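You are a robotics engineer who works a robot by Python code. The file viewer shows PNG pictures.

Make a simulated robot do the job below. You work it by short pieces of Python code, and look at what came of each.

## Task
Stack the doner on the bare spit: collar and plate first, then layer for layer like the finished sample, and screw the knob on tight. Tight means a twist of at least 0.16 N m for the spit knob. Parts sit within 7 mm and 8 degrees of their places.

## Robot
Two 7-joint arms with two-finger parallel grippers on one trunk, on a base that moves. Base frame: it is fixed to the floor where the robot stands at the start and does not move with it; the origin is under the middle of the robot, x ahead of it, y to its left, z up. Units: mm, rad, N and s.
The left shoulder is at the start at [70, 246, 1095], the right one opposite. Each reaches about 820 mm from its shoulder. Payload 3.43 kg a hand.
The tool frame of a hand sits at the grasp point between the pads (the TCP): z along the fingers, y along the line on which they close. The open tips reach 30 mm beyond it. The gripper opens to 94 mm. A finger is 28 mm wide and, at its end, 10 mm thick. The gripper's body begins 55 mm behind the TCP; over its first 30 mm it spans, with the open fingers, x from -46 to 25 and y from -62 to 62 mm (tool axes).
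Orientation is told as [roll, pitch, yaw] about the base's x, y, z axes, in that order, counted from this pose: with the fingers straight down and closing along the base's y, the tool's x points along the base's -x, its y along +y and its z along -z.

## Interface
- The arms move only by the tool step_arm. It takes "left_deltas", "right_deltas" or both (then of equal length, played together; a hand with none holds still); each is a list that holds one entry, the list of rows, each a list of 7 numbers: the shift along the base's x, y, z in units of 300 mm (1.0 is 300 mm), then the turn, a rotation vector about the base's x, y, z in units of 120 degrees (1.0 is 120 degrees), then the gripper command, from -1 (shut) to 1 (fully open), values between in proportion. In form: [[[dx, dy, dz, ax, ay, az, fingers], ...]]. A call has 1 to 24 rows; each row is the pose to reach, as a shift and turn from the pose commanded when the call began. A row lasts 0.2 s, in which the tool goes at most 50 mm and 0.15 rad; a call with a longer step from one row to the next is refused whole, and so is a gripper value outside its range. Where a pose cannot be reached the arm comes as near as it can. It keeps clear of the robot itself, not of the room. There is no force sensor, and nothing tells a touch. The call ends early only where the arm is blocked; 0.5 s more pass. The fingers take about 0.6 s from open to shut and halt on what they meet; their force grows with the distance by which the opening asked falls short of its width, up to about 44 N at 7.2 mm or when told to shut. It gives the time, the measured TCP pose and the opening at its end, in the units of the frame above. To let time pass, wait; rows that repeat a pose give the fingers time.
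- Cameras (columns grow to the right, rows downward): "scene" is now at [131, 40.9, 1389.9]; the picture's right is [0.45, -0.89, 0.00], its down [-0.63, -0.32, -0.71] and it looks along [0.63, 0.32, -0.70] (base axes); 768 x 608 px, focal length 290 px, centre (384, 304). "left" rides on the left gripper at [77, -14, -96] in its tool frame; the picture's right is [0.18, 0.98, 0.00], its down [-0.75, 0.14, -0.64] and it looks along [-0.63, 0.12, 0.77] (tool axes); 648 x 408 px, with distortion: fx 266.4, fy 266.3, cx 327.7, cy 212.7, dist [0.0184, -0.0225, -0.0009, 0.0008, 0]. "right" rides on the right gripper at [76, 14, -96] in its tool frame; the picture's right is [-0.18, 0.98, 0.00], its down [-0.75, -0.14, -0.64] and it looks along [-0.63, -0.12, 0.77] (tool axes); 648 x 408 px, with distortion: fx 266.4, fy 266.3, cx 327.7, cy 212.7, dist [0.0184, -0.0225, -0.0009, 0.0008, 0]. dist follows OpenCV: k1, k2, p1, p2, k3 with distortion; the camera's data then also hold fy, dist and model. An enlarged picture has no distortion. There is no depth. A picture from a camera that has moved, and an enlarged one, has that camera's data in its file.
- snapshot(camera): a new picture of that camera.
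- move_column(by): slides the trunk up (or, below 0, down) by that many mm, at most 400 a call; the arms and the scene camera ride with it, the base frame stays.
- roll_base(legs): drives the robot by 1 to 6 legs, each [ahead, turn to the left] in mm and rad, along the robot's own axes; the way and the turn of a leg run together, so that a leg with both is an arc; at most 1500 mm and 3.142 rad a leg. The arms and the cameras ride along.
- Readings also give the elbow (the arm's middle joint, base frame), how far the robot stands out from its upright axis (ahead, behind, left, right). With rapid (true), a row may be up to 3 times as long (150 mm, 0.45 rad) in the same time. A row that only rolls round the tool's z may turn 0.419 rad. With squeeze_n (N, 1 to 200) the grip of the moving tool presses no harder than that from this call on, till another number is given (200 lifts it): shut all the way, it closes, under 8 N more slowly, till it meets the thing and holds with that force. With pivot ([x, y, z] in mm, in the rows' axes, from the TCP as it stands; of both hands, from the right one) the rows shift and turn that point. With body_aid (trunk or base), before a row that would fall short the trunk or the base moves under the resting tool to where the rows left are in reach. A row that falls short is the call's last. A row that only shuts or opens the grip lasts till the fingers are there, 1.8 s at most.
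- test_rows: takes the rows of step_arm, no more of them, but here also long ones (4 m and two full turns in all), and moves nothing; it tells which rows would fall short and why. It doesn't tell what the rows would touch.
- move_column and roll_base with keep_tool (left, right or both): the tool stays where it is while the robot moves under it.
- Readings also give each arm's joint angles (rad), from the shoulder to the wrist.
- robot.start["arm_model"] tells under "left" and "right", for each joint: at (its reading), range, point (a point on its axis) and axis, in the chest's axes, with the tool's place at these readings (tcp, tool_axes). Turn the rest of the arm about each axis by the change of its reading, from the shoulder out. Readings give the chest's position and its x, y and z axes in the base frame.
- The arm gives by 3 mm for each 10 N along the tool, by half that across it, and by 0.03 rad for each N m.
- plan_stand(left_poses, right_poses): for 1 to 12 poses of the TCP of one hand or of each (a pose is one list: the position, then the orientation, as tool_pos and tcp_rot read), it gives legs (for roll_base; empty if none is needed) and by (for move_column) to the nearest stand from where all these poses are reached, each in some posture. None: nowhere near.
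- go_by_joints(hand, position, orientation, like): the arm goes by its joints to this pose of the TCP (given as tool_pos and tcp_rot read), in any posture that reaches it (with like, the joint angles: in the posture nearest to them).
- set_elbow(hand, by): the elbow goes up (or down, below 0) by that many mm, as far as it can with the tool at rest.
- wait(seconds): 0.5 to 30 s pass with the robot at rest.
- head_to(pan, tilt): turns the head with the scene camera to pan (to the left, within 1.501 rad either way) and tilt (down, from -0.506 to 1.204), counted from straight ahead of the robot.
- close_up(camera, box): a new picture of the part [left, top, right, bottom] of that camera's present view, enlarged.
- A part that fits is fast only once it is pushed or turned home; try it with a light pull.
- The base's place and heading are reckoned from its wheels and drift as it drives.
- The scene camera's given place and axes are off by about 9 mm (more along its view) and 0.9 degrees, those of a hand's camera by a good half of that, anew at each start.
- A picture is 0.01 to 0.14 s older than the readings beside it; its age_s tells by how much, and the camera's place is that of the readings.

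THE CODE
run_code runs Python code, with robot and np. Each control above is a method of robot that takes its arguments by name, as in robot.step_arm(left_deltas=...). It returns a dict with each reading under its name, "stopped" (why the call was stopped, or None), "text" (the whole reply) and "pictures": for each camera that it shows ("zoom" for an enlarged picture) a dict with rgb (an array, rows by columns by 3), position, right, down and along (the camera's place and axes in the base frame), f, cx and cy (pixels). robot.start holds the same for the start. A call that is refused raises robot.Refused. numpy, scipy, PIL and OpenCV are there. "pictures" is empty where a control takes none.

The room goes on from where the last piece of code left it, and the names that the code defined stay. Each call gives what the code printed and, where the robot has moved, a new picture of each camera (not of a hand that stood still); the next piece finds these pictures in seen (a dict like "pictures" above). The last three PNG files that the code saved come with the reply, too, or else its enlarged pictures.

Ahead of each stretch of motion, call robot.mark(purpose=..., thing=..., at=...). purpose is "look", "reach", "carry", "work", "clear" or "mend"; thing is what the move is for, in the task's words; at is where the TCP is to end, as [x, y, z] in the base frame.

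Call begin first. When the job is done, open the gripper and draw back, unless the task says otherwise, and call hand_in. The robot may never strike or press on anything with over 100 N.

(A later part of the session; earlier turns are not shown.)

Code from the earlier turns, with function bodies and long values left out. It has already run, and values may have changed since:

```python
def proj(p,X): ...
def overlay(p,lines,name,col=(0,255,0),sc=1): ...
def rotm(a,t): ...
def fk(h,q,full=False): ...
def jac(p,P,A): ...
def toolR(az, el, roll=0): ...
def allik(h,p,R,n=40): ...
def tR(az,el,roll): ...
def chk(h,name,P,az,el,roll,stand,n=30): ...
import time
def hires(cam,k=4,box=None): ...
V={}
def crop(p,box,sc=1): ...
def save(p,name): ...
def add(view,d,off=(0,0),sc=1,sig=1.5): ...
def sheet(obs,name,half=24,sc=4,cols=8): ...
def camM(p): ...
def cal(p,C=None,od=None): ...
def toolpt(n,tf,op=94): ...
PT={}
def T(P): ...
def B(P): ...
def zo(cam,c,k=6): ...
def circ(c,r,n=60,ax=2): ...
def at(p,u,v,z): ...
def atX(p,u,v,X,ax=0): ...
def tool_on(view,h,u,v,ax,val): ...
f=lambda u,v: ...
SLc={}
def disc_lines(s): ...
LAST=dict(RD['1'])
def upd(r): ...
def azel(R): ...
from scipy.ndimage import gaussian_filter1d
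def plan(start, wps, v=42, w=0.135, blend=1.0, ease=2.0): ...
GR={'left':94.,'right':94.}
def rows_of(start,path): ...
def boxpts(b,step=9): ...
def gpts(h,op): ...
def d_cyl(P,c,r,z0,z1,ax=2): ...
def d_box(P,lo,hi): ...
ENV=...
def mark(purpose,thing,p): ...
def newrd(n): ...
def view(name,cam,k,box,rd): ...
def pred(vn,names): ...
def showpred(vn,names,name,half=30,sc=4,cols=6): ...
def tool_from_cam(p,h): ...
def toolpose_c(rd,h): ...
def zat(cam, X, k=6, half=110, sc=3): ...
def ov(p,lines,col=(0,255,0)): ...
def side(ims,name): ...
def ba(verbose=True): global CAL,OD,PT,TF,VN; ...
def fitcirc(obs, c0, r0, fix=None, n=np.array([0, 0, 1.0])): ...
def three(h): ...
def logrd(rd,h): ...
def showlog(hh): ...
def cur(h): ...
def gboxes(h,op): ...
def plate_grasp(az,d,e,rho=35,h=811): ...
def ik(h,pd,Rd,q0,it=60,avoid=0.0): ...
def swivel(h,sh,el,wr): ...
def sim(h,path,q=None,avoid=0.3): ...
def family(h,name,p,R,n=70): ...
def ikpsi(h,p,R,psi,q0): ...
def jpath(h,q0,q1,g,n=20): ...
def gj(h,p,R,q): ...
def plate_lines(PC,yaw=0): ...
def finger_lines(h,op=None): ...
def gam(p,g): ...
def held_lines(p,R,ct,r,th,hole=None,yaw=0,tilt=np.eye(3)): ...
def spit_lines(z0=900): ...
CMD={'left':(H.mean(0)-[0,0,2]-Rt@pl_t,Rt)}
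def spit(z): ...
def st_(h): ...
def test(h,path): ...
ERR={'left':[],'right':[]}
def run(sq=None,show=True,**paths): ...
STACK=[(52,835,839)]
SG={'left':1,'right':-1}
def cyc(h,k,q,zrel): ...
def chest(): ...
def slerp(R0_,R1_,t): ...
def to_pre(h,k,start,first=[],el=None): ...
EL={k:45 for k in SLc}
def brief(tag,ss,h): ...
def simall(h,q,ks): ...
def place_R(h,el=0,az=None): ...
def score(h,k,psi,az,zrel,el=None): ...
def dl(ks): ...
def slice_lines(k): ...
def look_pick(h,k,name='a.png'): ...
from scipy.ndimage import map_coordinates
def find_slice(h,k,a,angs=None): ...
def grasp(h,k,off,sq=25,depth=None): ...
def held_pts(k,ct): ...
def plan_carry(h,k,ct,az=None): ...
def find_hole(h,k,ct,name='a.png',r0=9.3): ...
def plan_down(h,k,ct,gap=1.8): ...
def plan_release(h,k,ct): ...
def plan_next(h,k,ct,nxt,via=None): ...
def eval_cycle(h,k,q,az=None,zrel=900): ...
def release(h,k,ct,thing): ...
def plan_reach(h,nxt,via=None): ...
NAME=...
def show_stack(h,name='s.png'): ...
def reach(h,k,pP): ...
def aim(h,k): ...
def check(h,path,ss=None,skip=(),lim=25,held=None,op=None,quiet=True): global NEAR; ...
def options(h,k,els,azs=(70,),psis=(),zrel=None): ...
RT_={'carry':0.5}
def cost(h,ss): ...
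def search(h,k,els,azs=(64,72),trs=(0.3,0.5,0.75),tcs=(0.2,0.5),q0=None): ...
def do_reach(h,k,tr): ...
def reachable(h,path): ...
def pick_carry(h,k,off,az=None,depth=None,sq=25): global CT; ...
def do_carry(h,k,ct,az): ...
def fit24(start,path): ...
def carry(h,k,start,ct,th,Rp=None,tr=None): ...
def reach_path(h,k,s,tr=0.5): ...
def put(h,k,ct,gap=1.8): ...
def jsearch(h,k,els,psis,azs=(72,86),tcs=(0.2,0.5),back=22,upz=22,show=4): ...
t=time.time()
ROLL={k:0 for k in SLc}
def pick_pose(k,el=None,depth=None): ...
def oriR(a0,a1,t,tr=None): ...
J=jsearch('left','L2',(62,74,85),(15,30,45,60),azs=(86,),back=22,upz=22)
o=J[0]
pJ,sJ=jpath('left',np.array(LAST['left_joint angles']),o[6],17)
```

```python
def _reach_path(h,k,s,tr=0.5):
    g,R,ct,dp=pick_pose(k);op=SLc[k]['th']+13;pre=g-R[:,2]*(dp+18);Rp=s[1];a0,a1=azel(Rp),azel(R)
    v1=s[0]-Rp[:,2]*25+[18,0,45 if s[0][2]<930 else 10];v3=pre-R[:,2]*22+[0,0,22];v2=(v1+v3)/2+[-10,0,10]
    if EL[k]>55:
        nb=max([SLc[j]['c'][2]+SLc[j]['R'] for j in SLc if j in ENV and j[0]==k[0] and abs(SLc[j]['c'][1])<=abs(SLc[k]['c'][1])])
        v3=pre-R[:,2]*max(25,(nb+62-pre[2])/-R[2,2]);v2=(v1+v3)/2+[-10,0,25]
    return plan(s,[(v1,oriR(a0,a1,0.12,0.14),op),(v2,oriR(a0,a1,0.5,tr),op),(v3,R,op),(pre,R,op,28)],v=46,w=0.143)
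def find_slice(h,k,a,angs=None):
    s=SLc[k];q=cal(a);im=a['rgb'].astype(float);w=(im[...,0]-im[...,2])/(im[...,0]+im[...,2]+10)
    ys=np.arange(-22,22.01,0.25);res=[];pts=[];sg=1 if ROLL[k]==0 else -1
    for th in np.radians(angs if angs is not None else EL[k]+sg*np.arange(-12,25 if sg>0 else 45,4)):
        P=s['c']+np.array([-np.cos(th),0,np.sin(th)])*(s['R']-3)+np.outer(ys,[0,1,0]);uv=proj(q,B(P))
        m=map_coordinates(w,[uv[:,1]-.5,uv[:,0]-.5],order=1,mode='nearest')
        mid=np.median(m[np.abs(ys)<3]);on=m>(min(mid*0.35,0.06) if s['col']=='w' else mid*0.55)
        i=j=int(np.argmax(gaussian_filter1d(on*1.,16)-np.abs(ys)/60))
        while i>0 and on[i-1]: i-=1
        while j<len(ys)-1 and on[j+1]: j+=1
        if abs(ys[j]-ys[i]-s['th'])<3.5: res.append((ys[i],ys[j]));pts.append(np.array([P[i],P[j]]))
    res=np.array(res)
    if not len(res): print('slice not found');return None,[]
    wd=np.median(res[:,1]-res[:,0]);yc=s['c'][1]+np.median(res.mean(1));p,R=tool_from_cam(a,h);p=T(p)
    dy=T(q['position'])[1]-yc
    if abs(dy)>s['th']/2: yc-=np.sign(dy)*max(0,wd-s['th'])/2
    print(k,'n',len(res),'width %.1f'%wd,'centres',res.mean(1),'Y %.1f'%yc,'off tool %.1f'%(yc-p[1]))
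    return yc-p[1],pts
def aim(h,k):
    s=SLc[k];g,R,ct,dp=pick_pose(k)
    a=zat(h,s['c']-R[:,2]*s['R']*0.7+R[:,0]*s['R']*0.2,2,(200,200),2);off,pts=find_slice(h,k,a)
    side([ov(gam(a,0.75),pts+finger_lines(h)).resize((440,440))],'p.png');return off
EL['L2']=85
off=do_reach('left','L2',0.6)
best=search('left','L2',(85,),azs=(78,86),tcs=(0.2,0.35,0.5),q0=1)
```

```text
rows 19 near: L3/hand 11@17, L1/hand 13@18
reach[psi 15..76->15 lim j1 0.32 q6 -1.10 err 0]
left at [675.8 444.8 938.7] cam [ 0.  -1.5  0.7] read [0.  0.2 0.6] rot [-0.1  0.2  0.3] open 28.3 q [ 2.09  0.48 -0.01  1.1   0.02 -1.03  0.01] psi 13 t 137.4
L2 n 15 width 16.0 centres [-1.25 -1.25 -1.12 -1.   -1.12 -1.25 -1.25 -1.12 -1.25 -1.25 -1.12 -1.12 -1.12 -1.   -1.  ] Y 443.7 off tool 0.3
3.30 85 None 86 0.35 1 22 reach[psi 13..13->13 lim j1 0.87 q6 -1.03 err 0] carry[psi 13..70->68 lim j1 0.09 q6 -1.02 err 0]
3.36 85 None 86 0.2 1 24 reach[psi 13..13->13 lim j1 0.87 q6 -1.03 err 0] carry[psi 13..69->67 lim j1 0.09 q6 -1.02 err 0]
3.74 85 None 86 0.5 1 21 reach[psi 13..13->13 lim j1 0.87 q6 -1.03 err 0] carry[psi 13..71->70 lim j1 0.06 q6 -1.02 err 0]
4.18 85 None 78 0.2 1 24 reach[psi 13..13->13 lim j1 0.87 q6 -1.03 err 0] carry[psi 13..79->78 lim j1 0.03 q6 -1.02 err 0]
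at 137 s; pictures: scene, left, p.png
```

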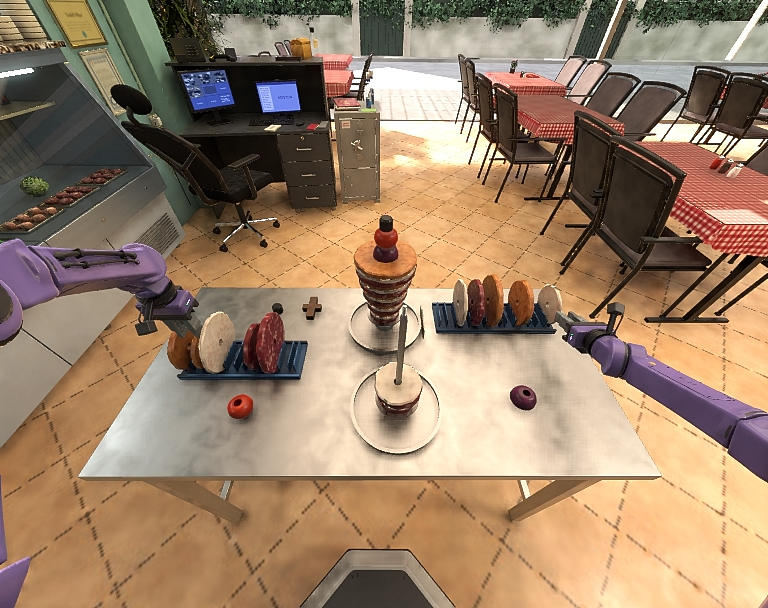

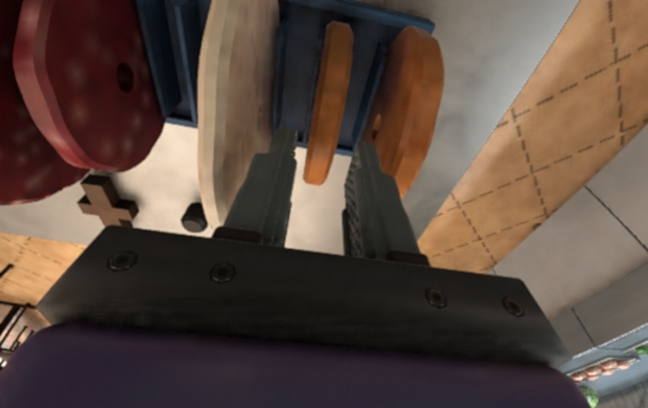

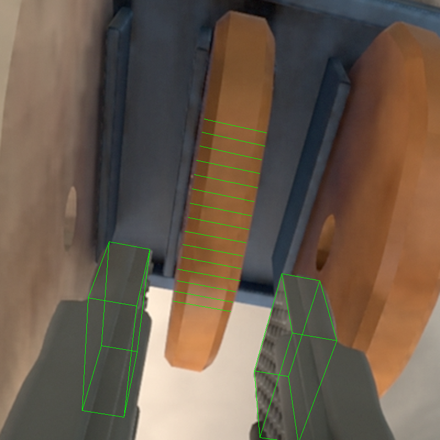

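```python
RT_['carry']=0.3
ctn=pick_carry('left','L2',off,az=86)
```

```text
rows 5 near: L2/hand 6@2
left at [679.2 445.1 899.9] cam [ 0.2 -0.1  0.8] read [-1.1 -0.4  0.3] rot [-0.   0.2  0.4] open 15.6 q [ 1.98  0.48  0.03  1.03  0.03 -0.99 -0.02] psi 12 t 139.7
 rows 23 near: L3/held 12@5, L3/hand 12@0, spit/held 14@18, L1/hand 14@0
carry[psi 12..69->69 lim j1 0.09 q6 -1.02 err 0]
down[psi 67..69->67 lim j4 0.52 q6 -0.93 err 0]
left at [ 541.8   -1.6 1162. ] cam [-0.8 -1.3  1.2] read [0.  0.2 0.3] rot [0.1 0.2 0.1] open 15.6 q [ 2.04  0.89  0.94  2.    0.9  -0.69 -0.45] psi 69 t 144.7
L2 hole r 9.1 score 12.2 in hand [-0.6 -0.  60.8] off spit [-0.78 -0.36]
at 145 s; pictures: scene, left, a.png
```

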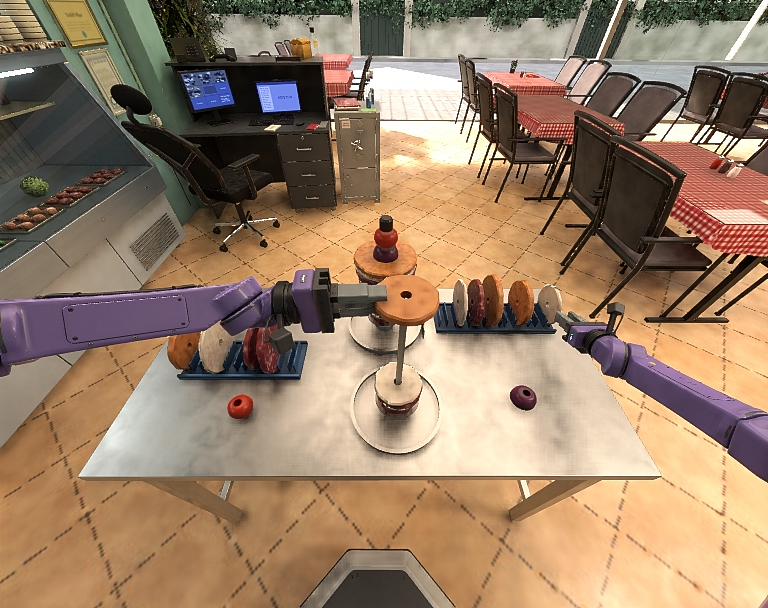

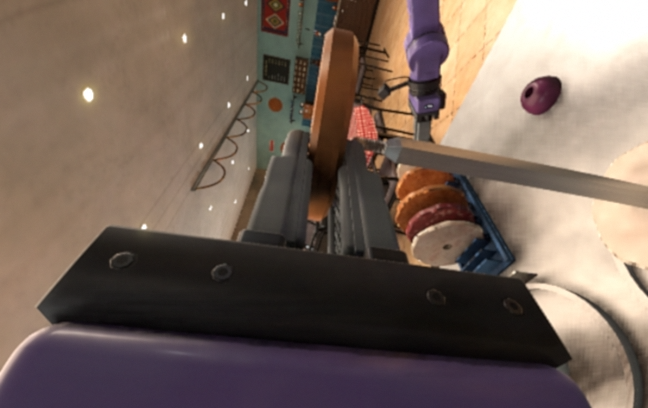

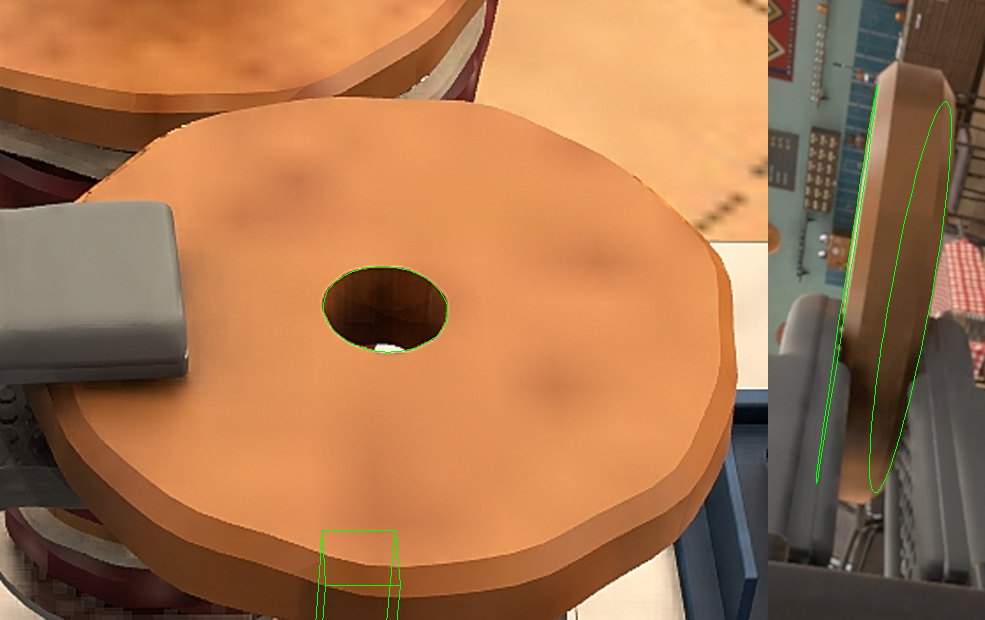

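```python
ok=put('left','L2',ctn);show_stack('left')
def _carry(h,k,start,ct,th,Rp=None,tr=None):
    tr=RT_['carry'] if tr is None else tr
    g,R,_=start;Rp=place_R(h) if Rp is None else Rp;top=spit(1144+10+th/2)-Rp@ct;sg=SG[h];R_=SLc[k]['R'];a0,a1=azel(R),azel(Rp)
    nb=max([SLc[j]['c'][2]+SLc[j]['R'] for j in SLc if j in ENV and j!=k and j[0]==k[0]]+[820])
    dz=max(nb+R_+8-SLc[k]['c'][2],90)
    up=g+[-6,0,52];clear=g+[-20 if h=='left' else -75,0,dz if h=='left' else dz-25]
    near=top+[24 if h=='left' else 15,(R_+2)*sg,17];mid=clear+(near-clear)*[0.5,0.45,0.68]
    return plan(start,[(up,R,0,28),(clear,oriR(a0,a1,0.10,0.03),0),(mid,oriR(a0,a1,0.6 if tr<0.5 else 0.5,tr),0),(near,oriR(a0,a1,0.96),0),(top,Rp,0,30)],v=46,w=0.143)
ROLL['L5']=180;best=search('left','L5',(65,75,85),azs=(86,),tcs=(0.2,0.35))
```

```text
rows 12 near: stack/hand 2@11, spit/hand 23@0
left at [540.1  33.4 928.6] cam [-0.3 -1.3  2.6] read [1.  0.2 1.2] rot [-0.3  0.1  0.1] open 23.8 q [ 1.47  0.78  0.91  1.66  0.95 -1.   -0.79] psi 65 t 148.9
5.09 85 0.5 86 0.35 18 23 reach[psi -13..66->-13 lim j1 0.37 q6 -0.98 err 0] carry[psi -13..53->51 lim j1 0.08 q6 -1.11 err 0]
5.11 85 0.3 86 0.35 18 23 reach[psi -13..66->-13 lim j1 0.37 q6 -0.98 err 0] carry[psi -13..53->51 lim j1 0.08 q6 -1.11 err 0]
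5.12 85 0.75 86 0.35 20 23 reach[psi -13..66->-13 lim j1 0.37 q6 -0.98 err 0] carry[psi -13..53->50 lim j1 0.08 q6 -1.11 err 0]
5.12 85 0.5 86 0.2 18 24 reach[psi -13..66->-13 lim j1 0.37 q6 -0.98 err 0] carry[psi -13..54->51 lim j1 0.08 q6 -1.10 err 0]
at 149 s; pictures: scene, left, s.png
```

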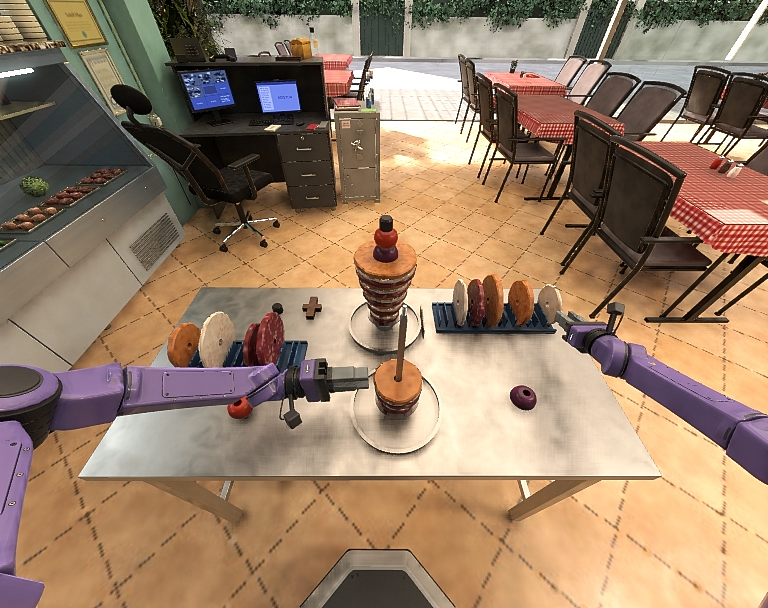

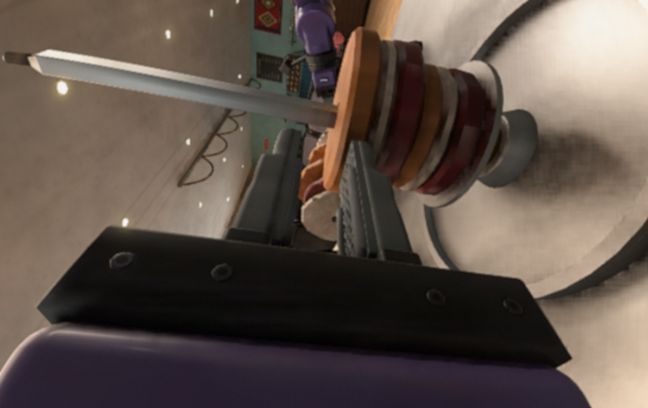

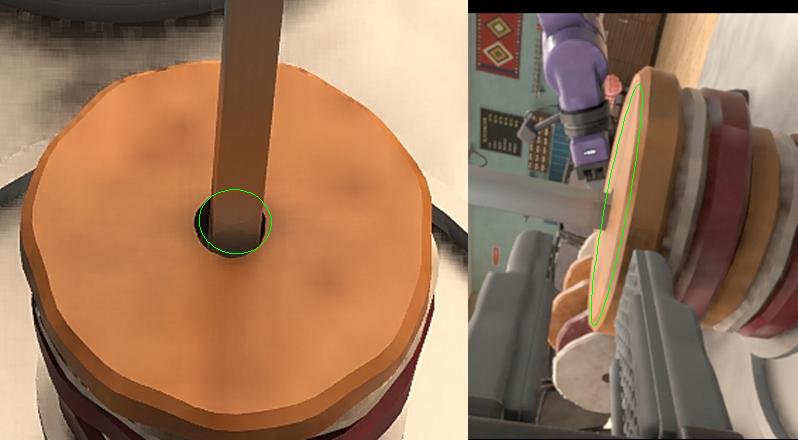

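```python
def jclear(h,k,el,psi,back,upz=0,q0=(2.0,0.9,0.7,1.3,-0.5,-1.2,0.4)):
    EL[k]=el;g,R,ct,dp=pick_pose(k);pj=g-R[:,2]*(dp+18+back)+[0,0,upz]
    q,e=ikpsi(h,pj,R,psi,np.array(q0));print(el,psi,back,q,round(e,3))
    pJ,sJ=jpath(h,np.array(LAST[h+'_joint angles']),q,GR[h],30);check(h,pJ,sJ,lim=40);print('   min z %.0f'%min(x[0][2] for x in pJ))
    return pj,R,q
for back in (70,110):
    for psi in (35,50): jclear('left','L5',85,psi,back)
pP=reach_path('left','L5',st_('left'),0.5);ss=check('left',pP,lim=20)
```

```text
85 35 70 [ 2.32  0.52  0.35  1.4  -0.4  -1.19  0.58] 0.0
 rows 30 near: L6/hand 3@25, stack/hand 13@0, L6/arm 28@11
   min z 924
85 50 70 [ 2.22  0.68  0.6   1.4  -0.62 -1.33  0.75] 0.0
 rows 30 near: L6/hand 9@25, stack/hand 13@0, L6/arm 29@10
   min z 930
85 35 110 [ 2.41  0.52  0.34  1.4  -0.34 -1.27  0.6 ] 0.0
 rows 30 near: stack/hand 13@0, L6/hand 29@24, L6/arm 31@5
   min z 930
85 50 110 [ 2.31  0.68  0.59  1.4  -0.54 -1.42  0.76] 0.0
 rows 30 near: stack/hand 13@0, L6/arm 31@5, L6/hand 36@24
   min z 930
 rows 18 near: L6/hand 11@17, stack/hand 16@0, L5/hand 18@17
at 149 s; pictures: none, as the robot has not moved
```

```python
def jreach(h,k,pj,R,q):
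    g,R,ct,dp=pick_pose(k);op=SLc[k]['th']+13
    mark("reach",NAME[k],g);r=gj(h,pj,R,q);CMD[h]=(pj,R)
    if r['stopped']: return None
    pP=plan(st_(h),[(g-R[:,2]*(dp+18),R,op,32)],blend=0.8);check(h,pP,lim=15)
    run(**{h:pP});return aim(h,k)
pj,R,q=jclear('left','L5',85,50,100)
off=jreach('left','L5',pj,R,q)
best=search('left','L5',(85,),azs=(78,86),tcs=(0.2,0.35,0.5),q0=1)
```

```text
85 50 100 [ 2.29  0.68  0.59  1.4  -0.56 -1.4   0.76] 0.0
 rows 30 near: stack/hand 13@0, L6/hand 28@24, L6/arm 31@5
   min z 930
left at [ 665.88  306.67 1057.94] [ -0.81  84.92 179.21] q [2.293, 0.682, 0.59, 1.408, -0.565, -1.395, 0.763] stopped None t 151.2
 rows 6 near: L6/hand 11@5
left at [675.  307.1 956.7] cam [-0.8 -1.7  0.3] read [ 0.8 -1.5  0. ] rot [ 0.1  0.3 -0.1] open 28.7 q [ 2.08  0.64  0.58  1.35 -0.68 -1.17  0.69] psi 47 t 152.9
L5 n 15 width 16.0 centres [-0.75 -0.62 -0.75 -0.38 -0.38 -0.25 -0.25 -0.25 -0.12 -0.12 -0.25 -0.12 -0.25 -0.12 -0.12] Y 306.9 off tool 1.5
1.13 85 None 86 0.35 1 23 reach[psi 45..47->45 lim j1 0.89 q6 -1.17 err 0] carry[psi 45..82->82 lim j1 0.47 q6 -1.23 err 0]
1.17 85 None 86 0.2 1 24 reach[psi 45..47->45 lim j1 0.89 q6 -1.17 err 0] carry[psi 46..82->81 lim j1 0.47 q6 -1.23 err 0]
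1.17 85 None 86 0.5 1 21 reach[psi 45..47->45 lim j1 0.89 q6 -1.17 err 0] carry[psi 45..84->84 lim j1 0.36 q6 -1.23 err 0]
1.30 85 None 78 0.35 1 23 reach[psi 45..47->45 lim j1 0.89 q6 -1.17 err 0] carry[psi 45..91->91 lim j4 0.37 q6 -1.23 err 0]
at 153 s; pictures: scene, left, p.png
```

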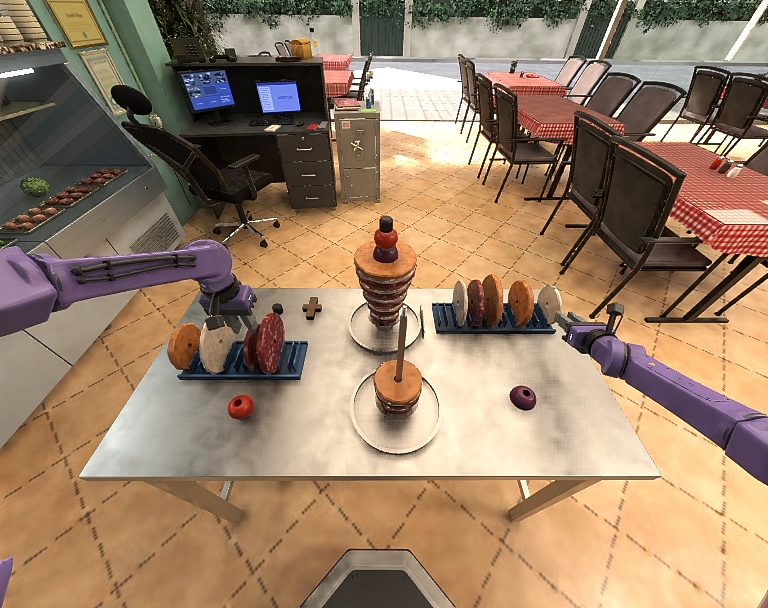

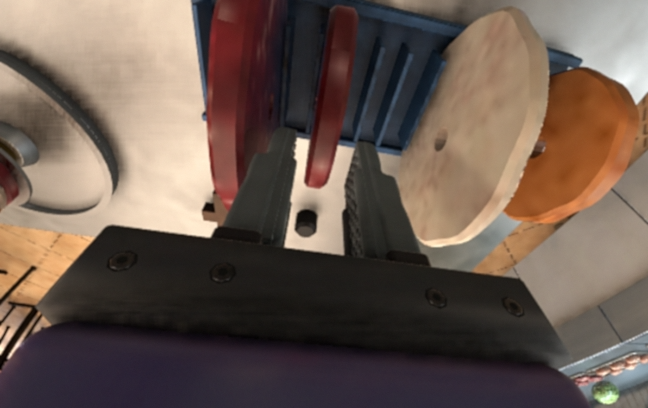

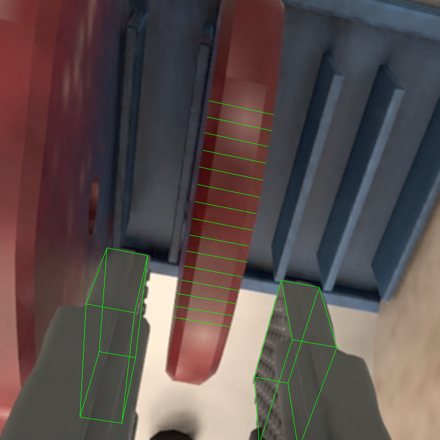

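```python
cur('left');newrd('9');kz=zat('left',T(PT['knob']),6,(130,130),2);kz['rd']='9';V['L9']=kz;save(kz,'k.png')
ctn=pick_carry('left','L5',off-0.4,az=86,sq=30)
```

```text
rows 5 near: L5/hand 5@2
left at [678.7 308.2 914.8] cam [ 0.4 -1.   0.3] read [ 0.3 -0.9 -0.5] rot [ 0.  -0.2 -0. ] open 15.7 q [ 1.98  0.62  0.57  1.3  -0.71 -1.08  0.65] psi 45 t 155.1
 rows 23 near: spit/held 11@18, L6/hand 15@1, L6/held 17@5
carry[psi 45..81->81 lim j1 0.45 q6 -1.22 err 0]
down[psi 81..82->82 lim j4 0.51 q6 -0.81 err 0]
left at [ 541.4    4.4 1162. ] cam [-1.6 -0.2  1.6] read [0.3 0.5 1.1] rot [-0.1 -0.1  0.1] open 15.6 q [ 1.75  1.    1.29  2.01  0.48 -0.61 -0.18] psi 82 t 160.2
L5 hole r 9.1 score 11.2 in hand [ 0.45  0.   66.95] off spit [-1.81 -0.58]
at 160 s; pictures: scene, left, k.png, a.png
```

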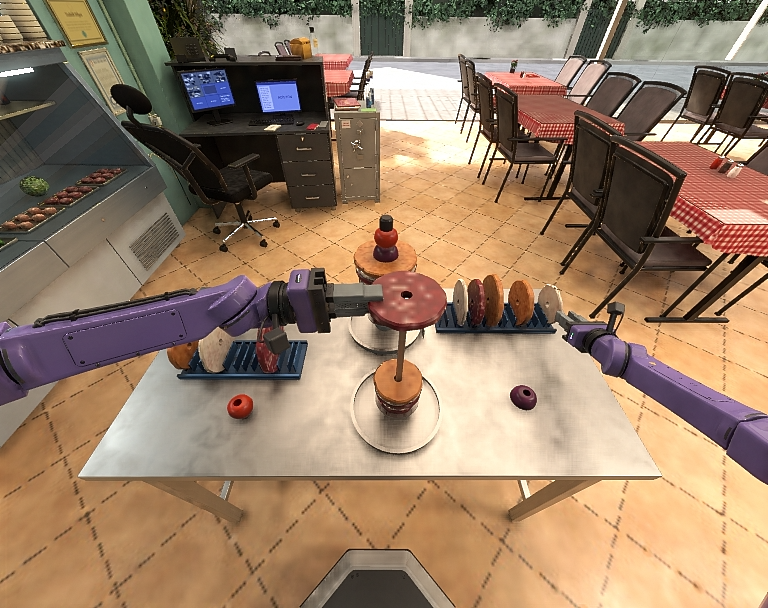

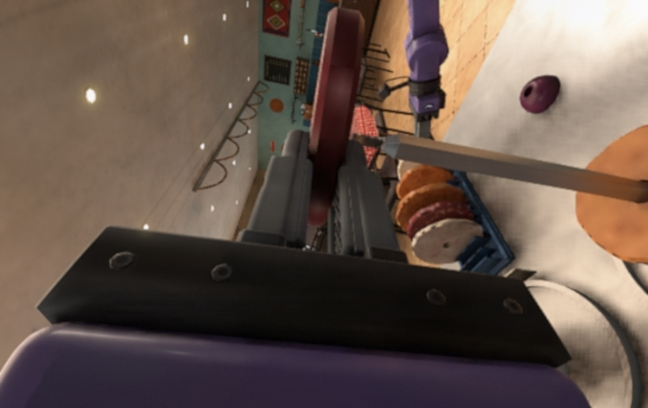

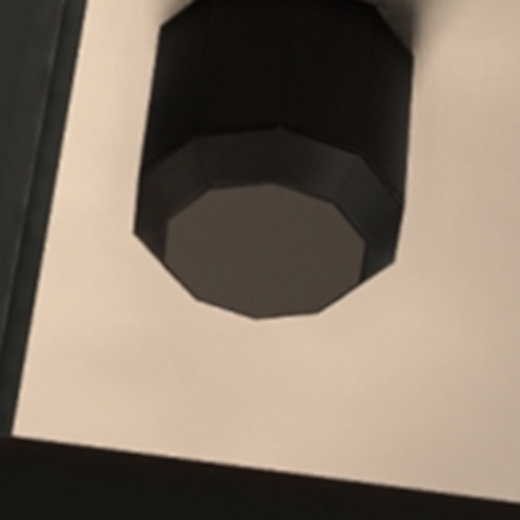

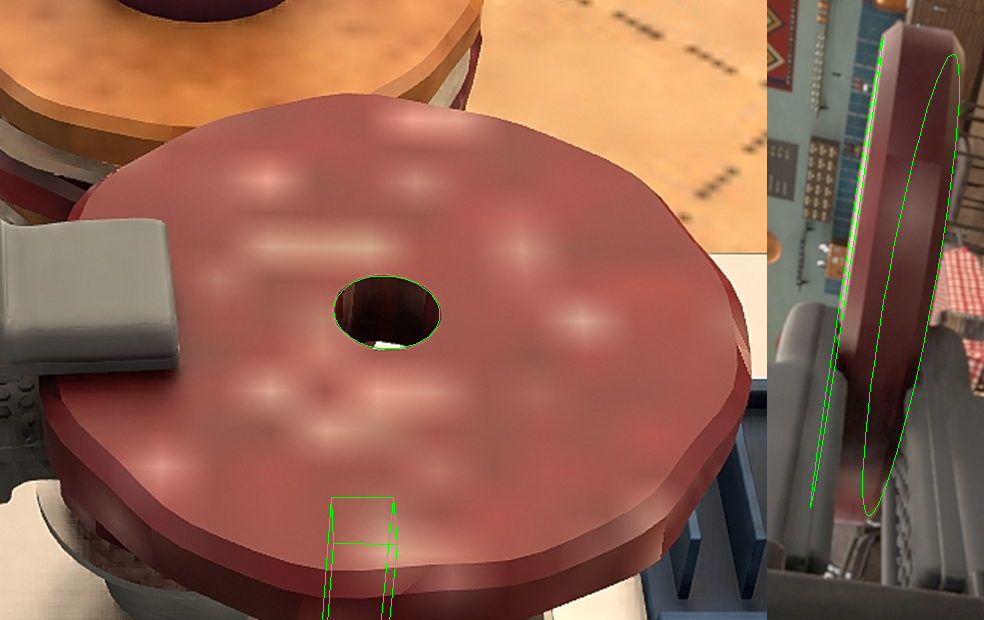

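```python
ok=put('left','L5',ctn);show_stack('left')
def _carry(h,k,start,ct,th,Rp=None,tr=None):
    tr=RT_['carry'] if tr is None else tr
    g,R,_=start;Rp=place_R(h) if Rp is None else Rp;top=spit(1144+10+th/2)-Rp@ct;sg=SG[h];R_=SLc[k]['R'];a0,a1=azel(R),azel(Rp)
    nb=max([SLc[j]['c'][2]+SLc[j]['R'] for j in SLc if j in ENV and j!=k and j[0]==k[0]]+[820])
    dz=max(nb+R_+8-SLc[k]['c'][2],90)
    up=g+[-6,0,52];clear=g+[-20 if h=='left' else -75,0,dz if h=='left' else dz-25]
    near=top+[24 if h=='left' else 15,(R_+14)*sg,22];mid=clear+(near-clear)*[0.5,0.45,0.68]
    return plan(start,[(up,R,0,28),(clear,oriR(a0,a1,0.10,0.03),0),(mid,oriR(a0,a1,0.6 if tr<0.5 else 0.5,tr),0),(near,oriR(a0,a1,0.985),0),(top,Rp,0,32)],v=46,w=0.143)
def carry(h,k,start,ct,th,Rp=None,tr=None): return fit24(start,_carry(h,k,start,ct+[-1.4*(ROLL[k]==0),0,0],th,Rp,tr))
if ok:
    ROLL['L1']=180;bL=search('left','L1',(75,85),azs=(86,),tcs=(0.35,))
    offL=do_reach('left','L1',bL[2])
    off=aim('right','R8')
    best=search('right','R8',(22,),azs=(72,80),tcs=(0.2,0.35,0.5),q0=1)
```

```text
rows 12 near: stack/hand 2@11, spit/hand 29@0
left at [540.6  42.4 944.6] cam [-0.5 -0.9  1.6] read [-1.2 -0.4  1.4] rot [ 0.  -0.   0.2] open 23.6 q [ 1.24  0.92  1.27  1.71  0.56 -0.89 -0.58] psi 79 t 165.3
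3.27 75 0.75 86 0.35 20 23 reach[psi 48..82->48 lim j1 0.35 q6 -1.10 err 0] carry[psi 48..91->72 lim j1 0.23 q6 -1.21 err 0]
4.44 85 0.75 86 0.35 20 24 reach[psi 33..79->33 lim j1 0.34 q6 -1.28 err 0] carry[psi 34..82->71 lim j1 0.10 q6 -1.27 err 0]
5.57 85 0.5 86 0.35 18 24 reach[psi 31..79->31 lim j1 0.31 q6 -1.26 err 0] carry[psi 31..80->70 lim j1 0.06 q6 -1.24 err 0]
5.71 75 0.5 86 0.35 18 23 reach[psi 43..79->43 lim j1 0.17 q6 -1.03 err 0] carry[psi 43..89->70 lim j1 0.09 q6 -1.13 err 0]
 rows 20 near: 
reach[psi 52..82->52 lim j1 0.35 q6 -1.10 err 0]
left at [656.4 490.7 953.4] cam [-0.4 -0.6 -0.4] read [-0.7 -0.1 -0.9] rot [-0.2  0.3 -0.1] open 28.6 q [ 2.12  1.04  0.55  1.28 -0.84 -1.06  0.3 ] psi 57 t 169.6
L1 n 15 width 16.5 centres [ 0.25  0.25  0.12  0.12  0.25  0.25 -0.12  0.12  0.   -0.12  0.38  0.25  0.    0.38  0.  ] Y 491.1 off tool 1.0
R8 n 8 width 12.5 centres [-3.5  -3.75 -3.5  -3.5  -3.25 -3.25 -3.38 -3.  ] Y -539.7 off tool -1.3
3.07 22 None 80 0.35 1 24 reach[psi 66..75->66 lim j4 0.79 q6 -0.23 err 0] carry[psi 62..85->62 lim j1 0.27 q6 -1.00 err 0]
5.52 22 None 80 0.2 1 24 reach[psi 66..75->66 lim j4 0.79 q6 -0.23 err 0] carry[psi 61..84->61 lim j1 0.08 q6 -1.01 err 0]
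6.68 22 None 80 0.5 1 24 reach[psi 66..75->66 lim j4 0.79 q6 -0.23 err 0] carry[psi 60..96->60 lim j1 0.02 q6 -1.02 err 0]
6.72 22 None 72 0.35 1 24 reach[psi 66..75->66 lim j4 0.79 q6 -0.23 err 0] carry[psi 64..98->64 lim j1 0.02 q6 -0.87 err 0]
at 170 s; pictures: scene, left, s.png, p.png
```

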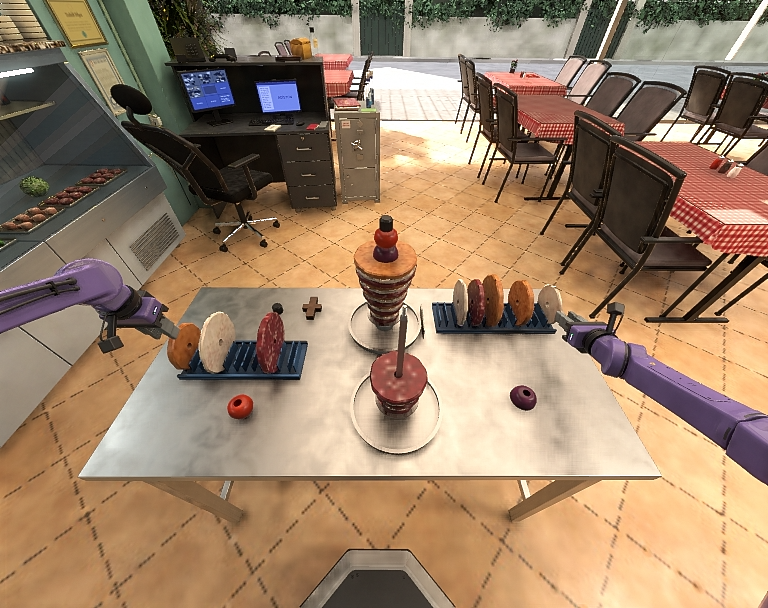

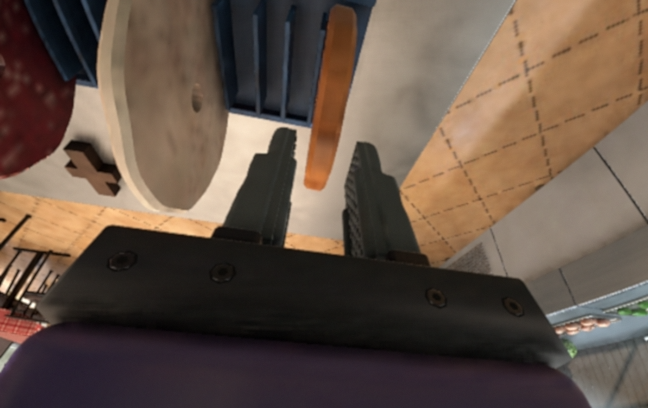

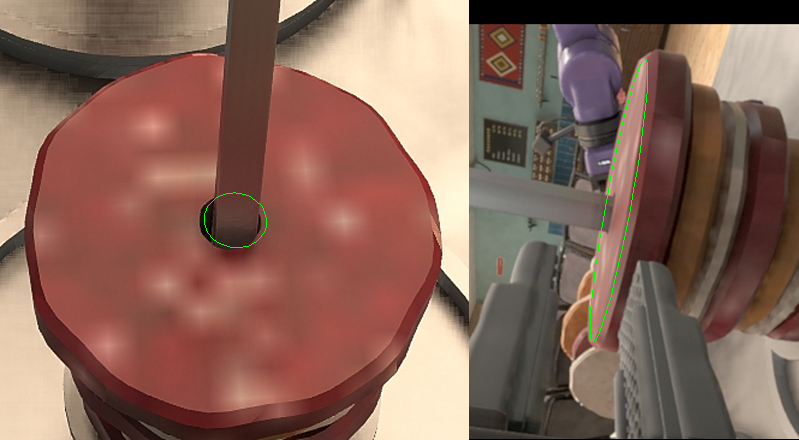

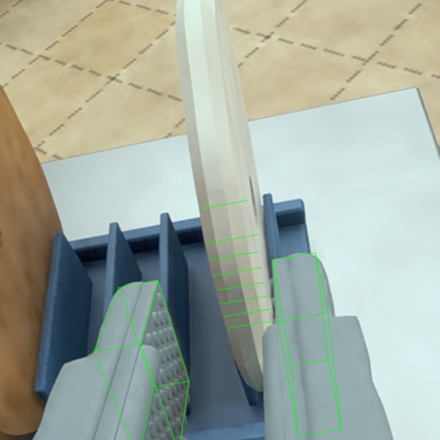

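```python
RT_['carry']=0.35
ctn=pick_carry('right','R8',-1.5,az=82,sq=30)
```

```text
rows 5 near: R8/hand 6@2
right at [ 782.3 -539.   873.5] cam [ 0.  -1.   1.9] read [0.1 0.1 0.8] rot [-0.  -0.2  0.2] open 8.6 q [ 1.23  0.89  1.25  0.81  1.27 -0.26  0.63] psi 64 t 171.8
 rows 24 near: 
carry[psi 65..83->71 lim j1 0.33 q6 -1.01 err 0]
down[psi 62..71->62 lim j4 0.46 q6 -1.03 err 0]
right at [ 536.8 -127.5 1159. ] cam [ 1.1 -0.8 -1.8] read [ 0.7 -0.3 -2.2] rot [-0.2  0.1  0.1] open 8.6 q [ 2.19  1.14  0.76  2.05  0.72 -0.83 -0.27] psi 72 t 177.2
R8 hole r 9.1 score 11.4 in hand [ 0.45 -0.   66.35] off spit [-1.85  0.11]
at 177 s; pictures: scene, right, a.png
```

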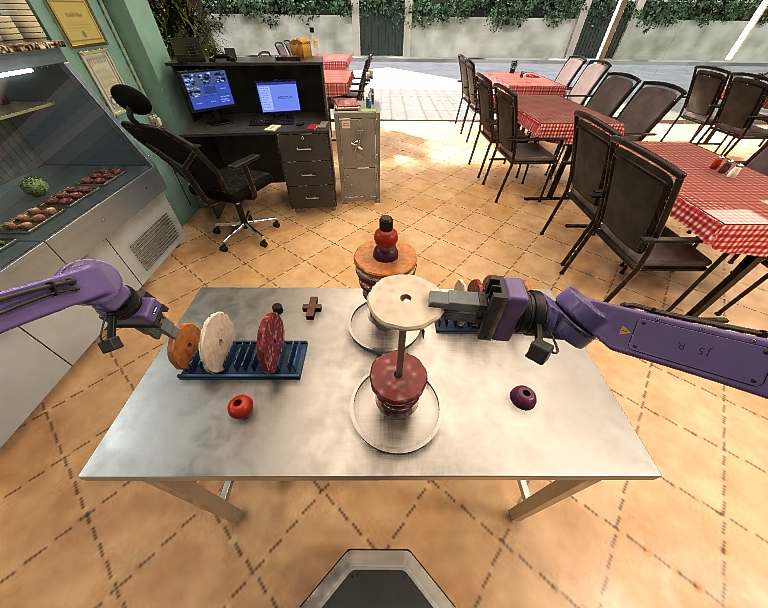

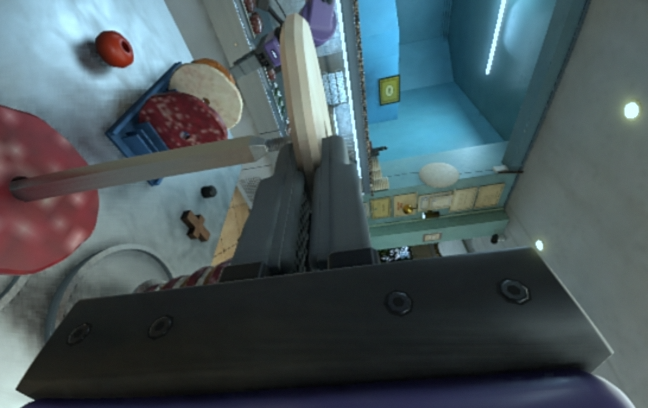

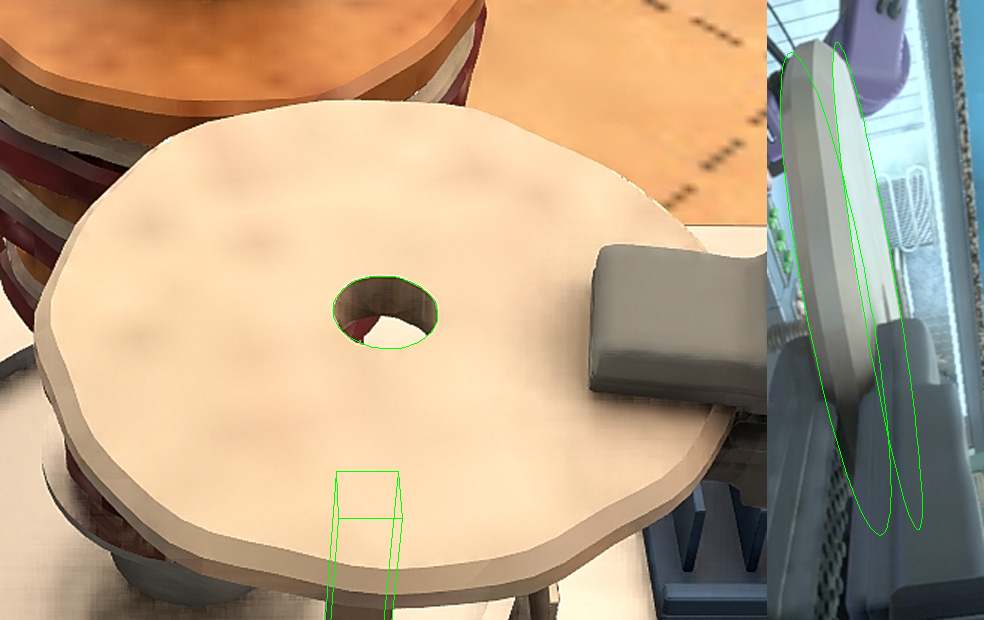

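```python
_find_hole=find_hole
def find_hole(h,k,ct,**kw):
    e1,e2,_=ERR[h][-1];dz=0.35*(e1[2]+e2[2]);c0=CMD[h];CMD[h]=(c0[0]+[0,0,dz],c0[1])
    try: return _find_hole(h,k,ct,**kw)
    finally: CMD[h]=c0
ctn=find_hole('right','R8',ctn,name='x.png')
ok=put('right','R8',ctn);show_stack('right')
bR=search('right','R3',(22,32,42),azs=(76,84),tcs=(0.2,0.35))
import os;os.remove('x.png')
```

```text
R8 hole r 9.1 score 11.5 in hand [-0.9  -0.   66.35] off spit [-0.52 -0.08]
 rows 11 near: stack/hand 3@10, spit/hand 28@2
right at [ 532.  -165.2  962.8] cam [ 1.2 -1.2  1.6] read [ 0.7 -0.4  0.4] rot [-0.   0.  -0.5] open 16.4 q [ 1.64  1.04  0.79  1.77  0.85 -1.1  -0.65] psi 62 t 181.3
10.71 42 0.75 76 0.35 22 24 reach[psi -5..72->-4 lim j5 0.02 q6 -1.09 err 0] carry[psi -4..22->18 lim j1 0.18 q6 -1.58 err 0]
10.85 42 0.75 76 0.2 22 24 reach[psi -5..72->-4 lim j5 0.02 q6 -1.09 err 0] carry[psi -4..30->27 lim j1 0.15 q6 -1.43 err 0]
10.85 42 0.75 84 0.35 22 24 reach[psi -5..72->-4 lim j5 0.02 q6 -1.09 err 0] carry[psi -4..30->25 lim j5 0.21 q6 -1.57 err 0]
11.02 42 0.75 84 0.2 22 24 reach[psi -5..72->-4 lim j5 0.02 q6 -1.09 err 0] carry[psi -4..39->34 lim j1 0.21 q6 -1.44 err 0]
at 181 s; pictures: scene, right, s.png
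```

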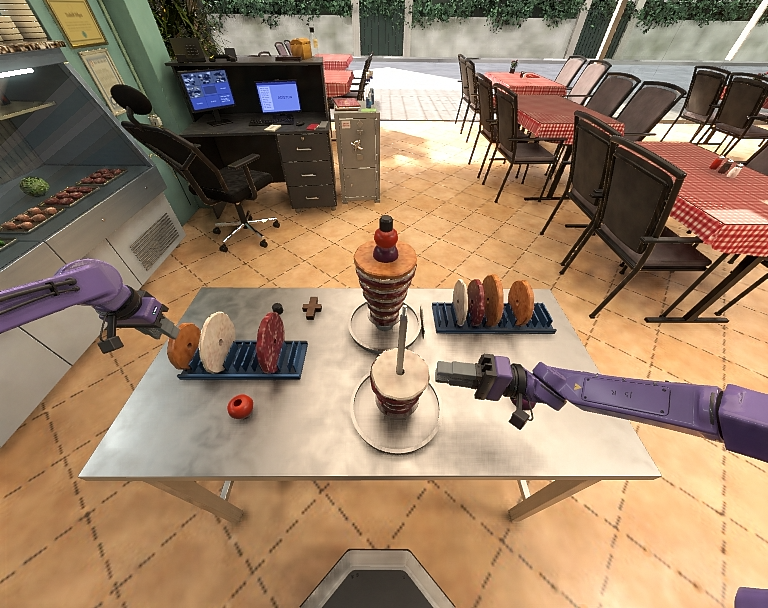

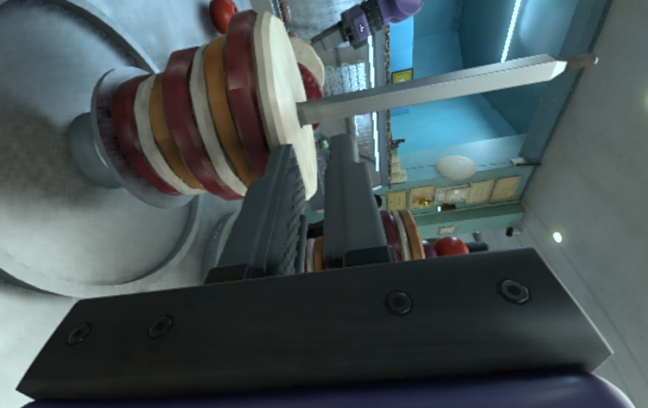

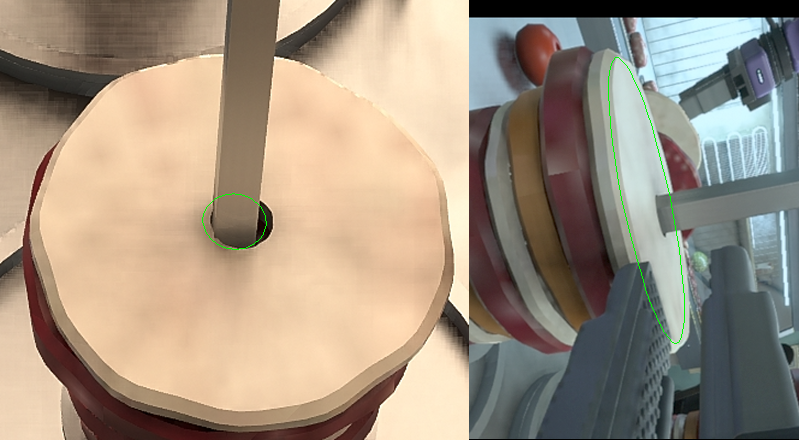

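```python
def jbest(h,k,els,psis,azs,back=40,upz=35,tcs=(0.2,0.35,0.5)):
    J=jsearch(h,k,els,psis,azs=azs,tcs=tcs,back=back,upz=upz,show=3)
    for o in J[:1]:
        pJ,sJ=jpath(h,np.array(LAST[h+'_joint angles']),o[6],GR[h],30);check(h,pJ,sJ,lim=45);print('   min z %.0f'%min(x[0][2] for x in pJ),'ends %.0f %.0f'%(pJ[0][0][2],pJ[-1][0][2]))
    return J[0]
oR=jbest('right','R3',(32,42),(35,45,55,70),(72,80))
```

```text
1.75 32 70 80 0.35 24 [1.82 1.01 0.94 1.83 0.17 0.79 1.39] carry[psi 63..80->63 lim j1 0.30 q6 -0.99 err 0]
1.86 32 55 80 0.2 24 [2.07 0.85 0.59 1.83 0.13 0.71 1.72] carry[psi 51..84->70 lim j4 0.42 q6 -0.95 err 0]
1.87 32 55 80 0.35 24 [2.07 0.85 0.59 1.83 0.13 0.71 1.72] carry[psi 51..85->72 lim j4 0.42 q6 -0.94 err 0]
 rows 30 near: stack/hand 11@3
   min z 927 ends 963 976
at 181 s; pictures: none, as the robot has not moved
```

```python
offR=jreach('right','R3',oR[8],oR[9],oR[6])
off=aim('left','L1')
b=search('left','L1',(75,),azs=(80,86),tcs=(0.2,0.35,0.5),q0=1)
if off is not None and abs(off)<4: ctn=pick_carry('left','L1',off-0.2,az=b[3],depth=22,sq=30)
```

```text
right at [ 709.93 -308.7   975.3 ] [ 0.05 31.9   0.19] q [1.808, 1.005, 0.935, 1.826, 0.155, 0.782, 1.414] stopped None t 183.9
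 rows 4 near: R4/hand 14@3
right at [ 744.4 -308.   919.9] cam [-0.5  0.1 -0.5] read [-0.6  1.  -0.4] rot [ 0.2 -0.1 -0. ] open 28.6 q [1.63 0.87 0.99 1.59 0.06 0.68 1.56] psi 67 t 185.4
R3 n 10 width 16.4 centres [ 0.25 -0.88 -1.12 -1.   -1.   -1.38 -1.12 -0.75 -0.75 -0.62] Y -308.8 off tool -0.8
L1 n 15 width 16.5 centres [ 0.12  0.12  0.12  0.12  0.12  0.25 -0.25  0.    0.    0.    0.25  0.12  0.    0.38 -0.12] Y 491.1 off tool 0.9
1.42 75 None 86 0.5 1 22 reach[psi 53..57->53 lim j1 0.86 q6 -1.06 err 0] carry[psi 53..91->77 lim j1 0.32 q6 -1.28 err 0]
1.42 75 None 86 0.35 1 23 reach[psi 53..57->53 lim j1 0.86 q6 -1.06 err 0] carry[psi 53..91->74 lim j1 0.41 q6 -1.27 err 0]
1.45 75 None 86 0.2 1 24 reach[psi 53..57->53 lim j1 0.86 q6 -1.06 err 0] carry[psi 53..92->73 lim j1 0.41 q6 -1.26 err 0]
1.52 75 None 80 0.35 1 23 reach[psi 53..57->53 lim j1 0.86 q6 -1.06 err 0] carry[psi 53..94->79 lim j1 0.37 q6 -1.27 err 0]
 rows 5 near: L1/hand 6@2
left at [666.8 491.4 914.8] cam [-0.2  0.2  2.1] read [-1.2 -0.   0.3] rot [-0.3 -0.4  0. ] open 15.6 q [ 1.97  0.99  0.59  1.2  -0.82 -0.96  0.24] psi 53 t 187.7
 rows 22 near: 
carry[psi 53..91->76 lim j1 0.30 q6 -1.27 err 0]
down[psi 76..77->76 lim j4 0.52 q6 -0.82 err 0]
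left at [ 542.6    6.5 1162. ] cam [ 0.4 -0.7  2.8] read [-0.2  0.3  1.7] rot [ 0.3 -0.2  0.1] open 15.6 q [ 1.84  0.97  1.16  2.    0.6  -0.64 -0.27] psi 78 t 192.5
L1 hole r 9.1 score 12.0 in hand [-0.15  0.   69.55] off spit [ 0.22 -1.04]
at 193 s; pictures: scene, right, left, p.png, a.png
```

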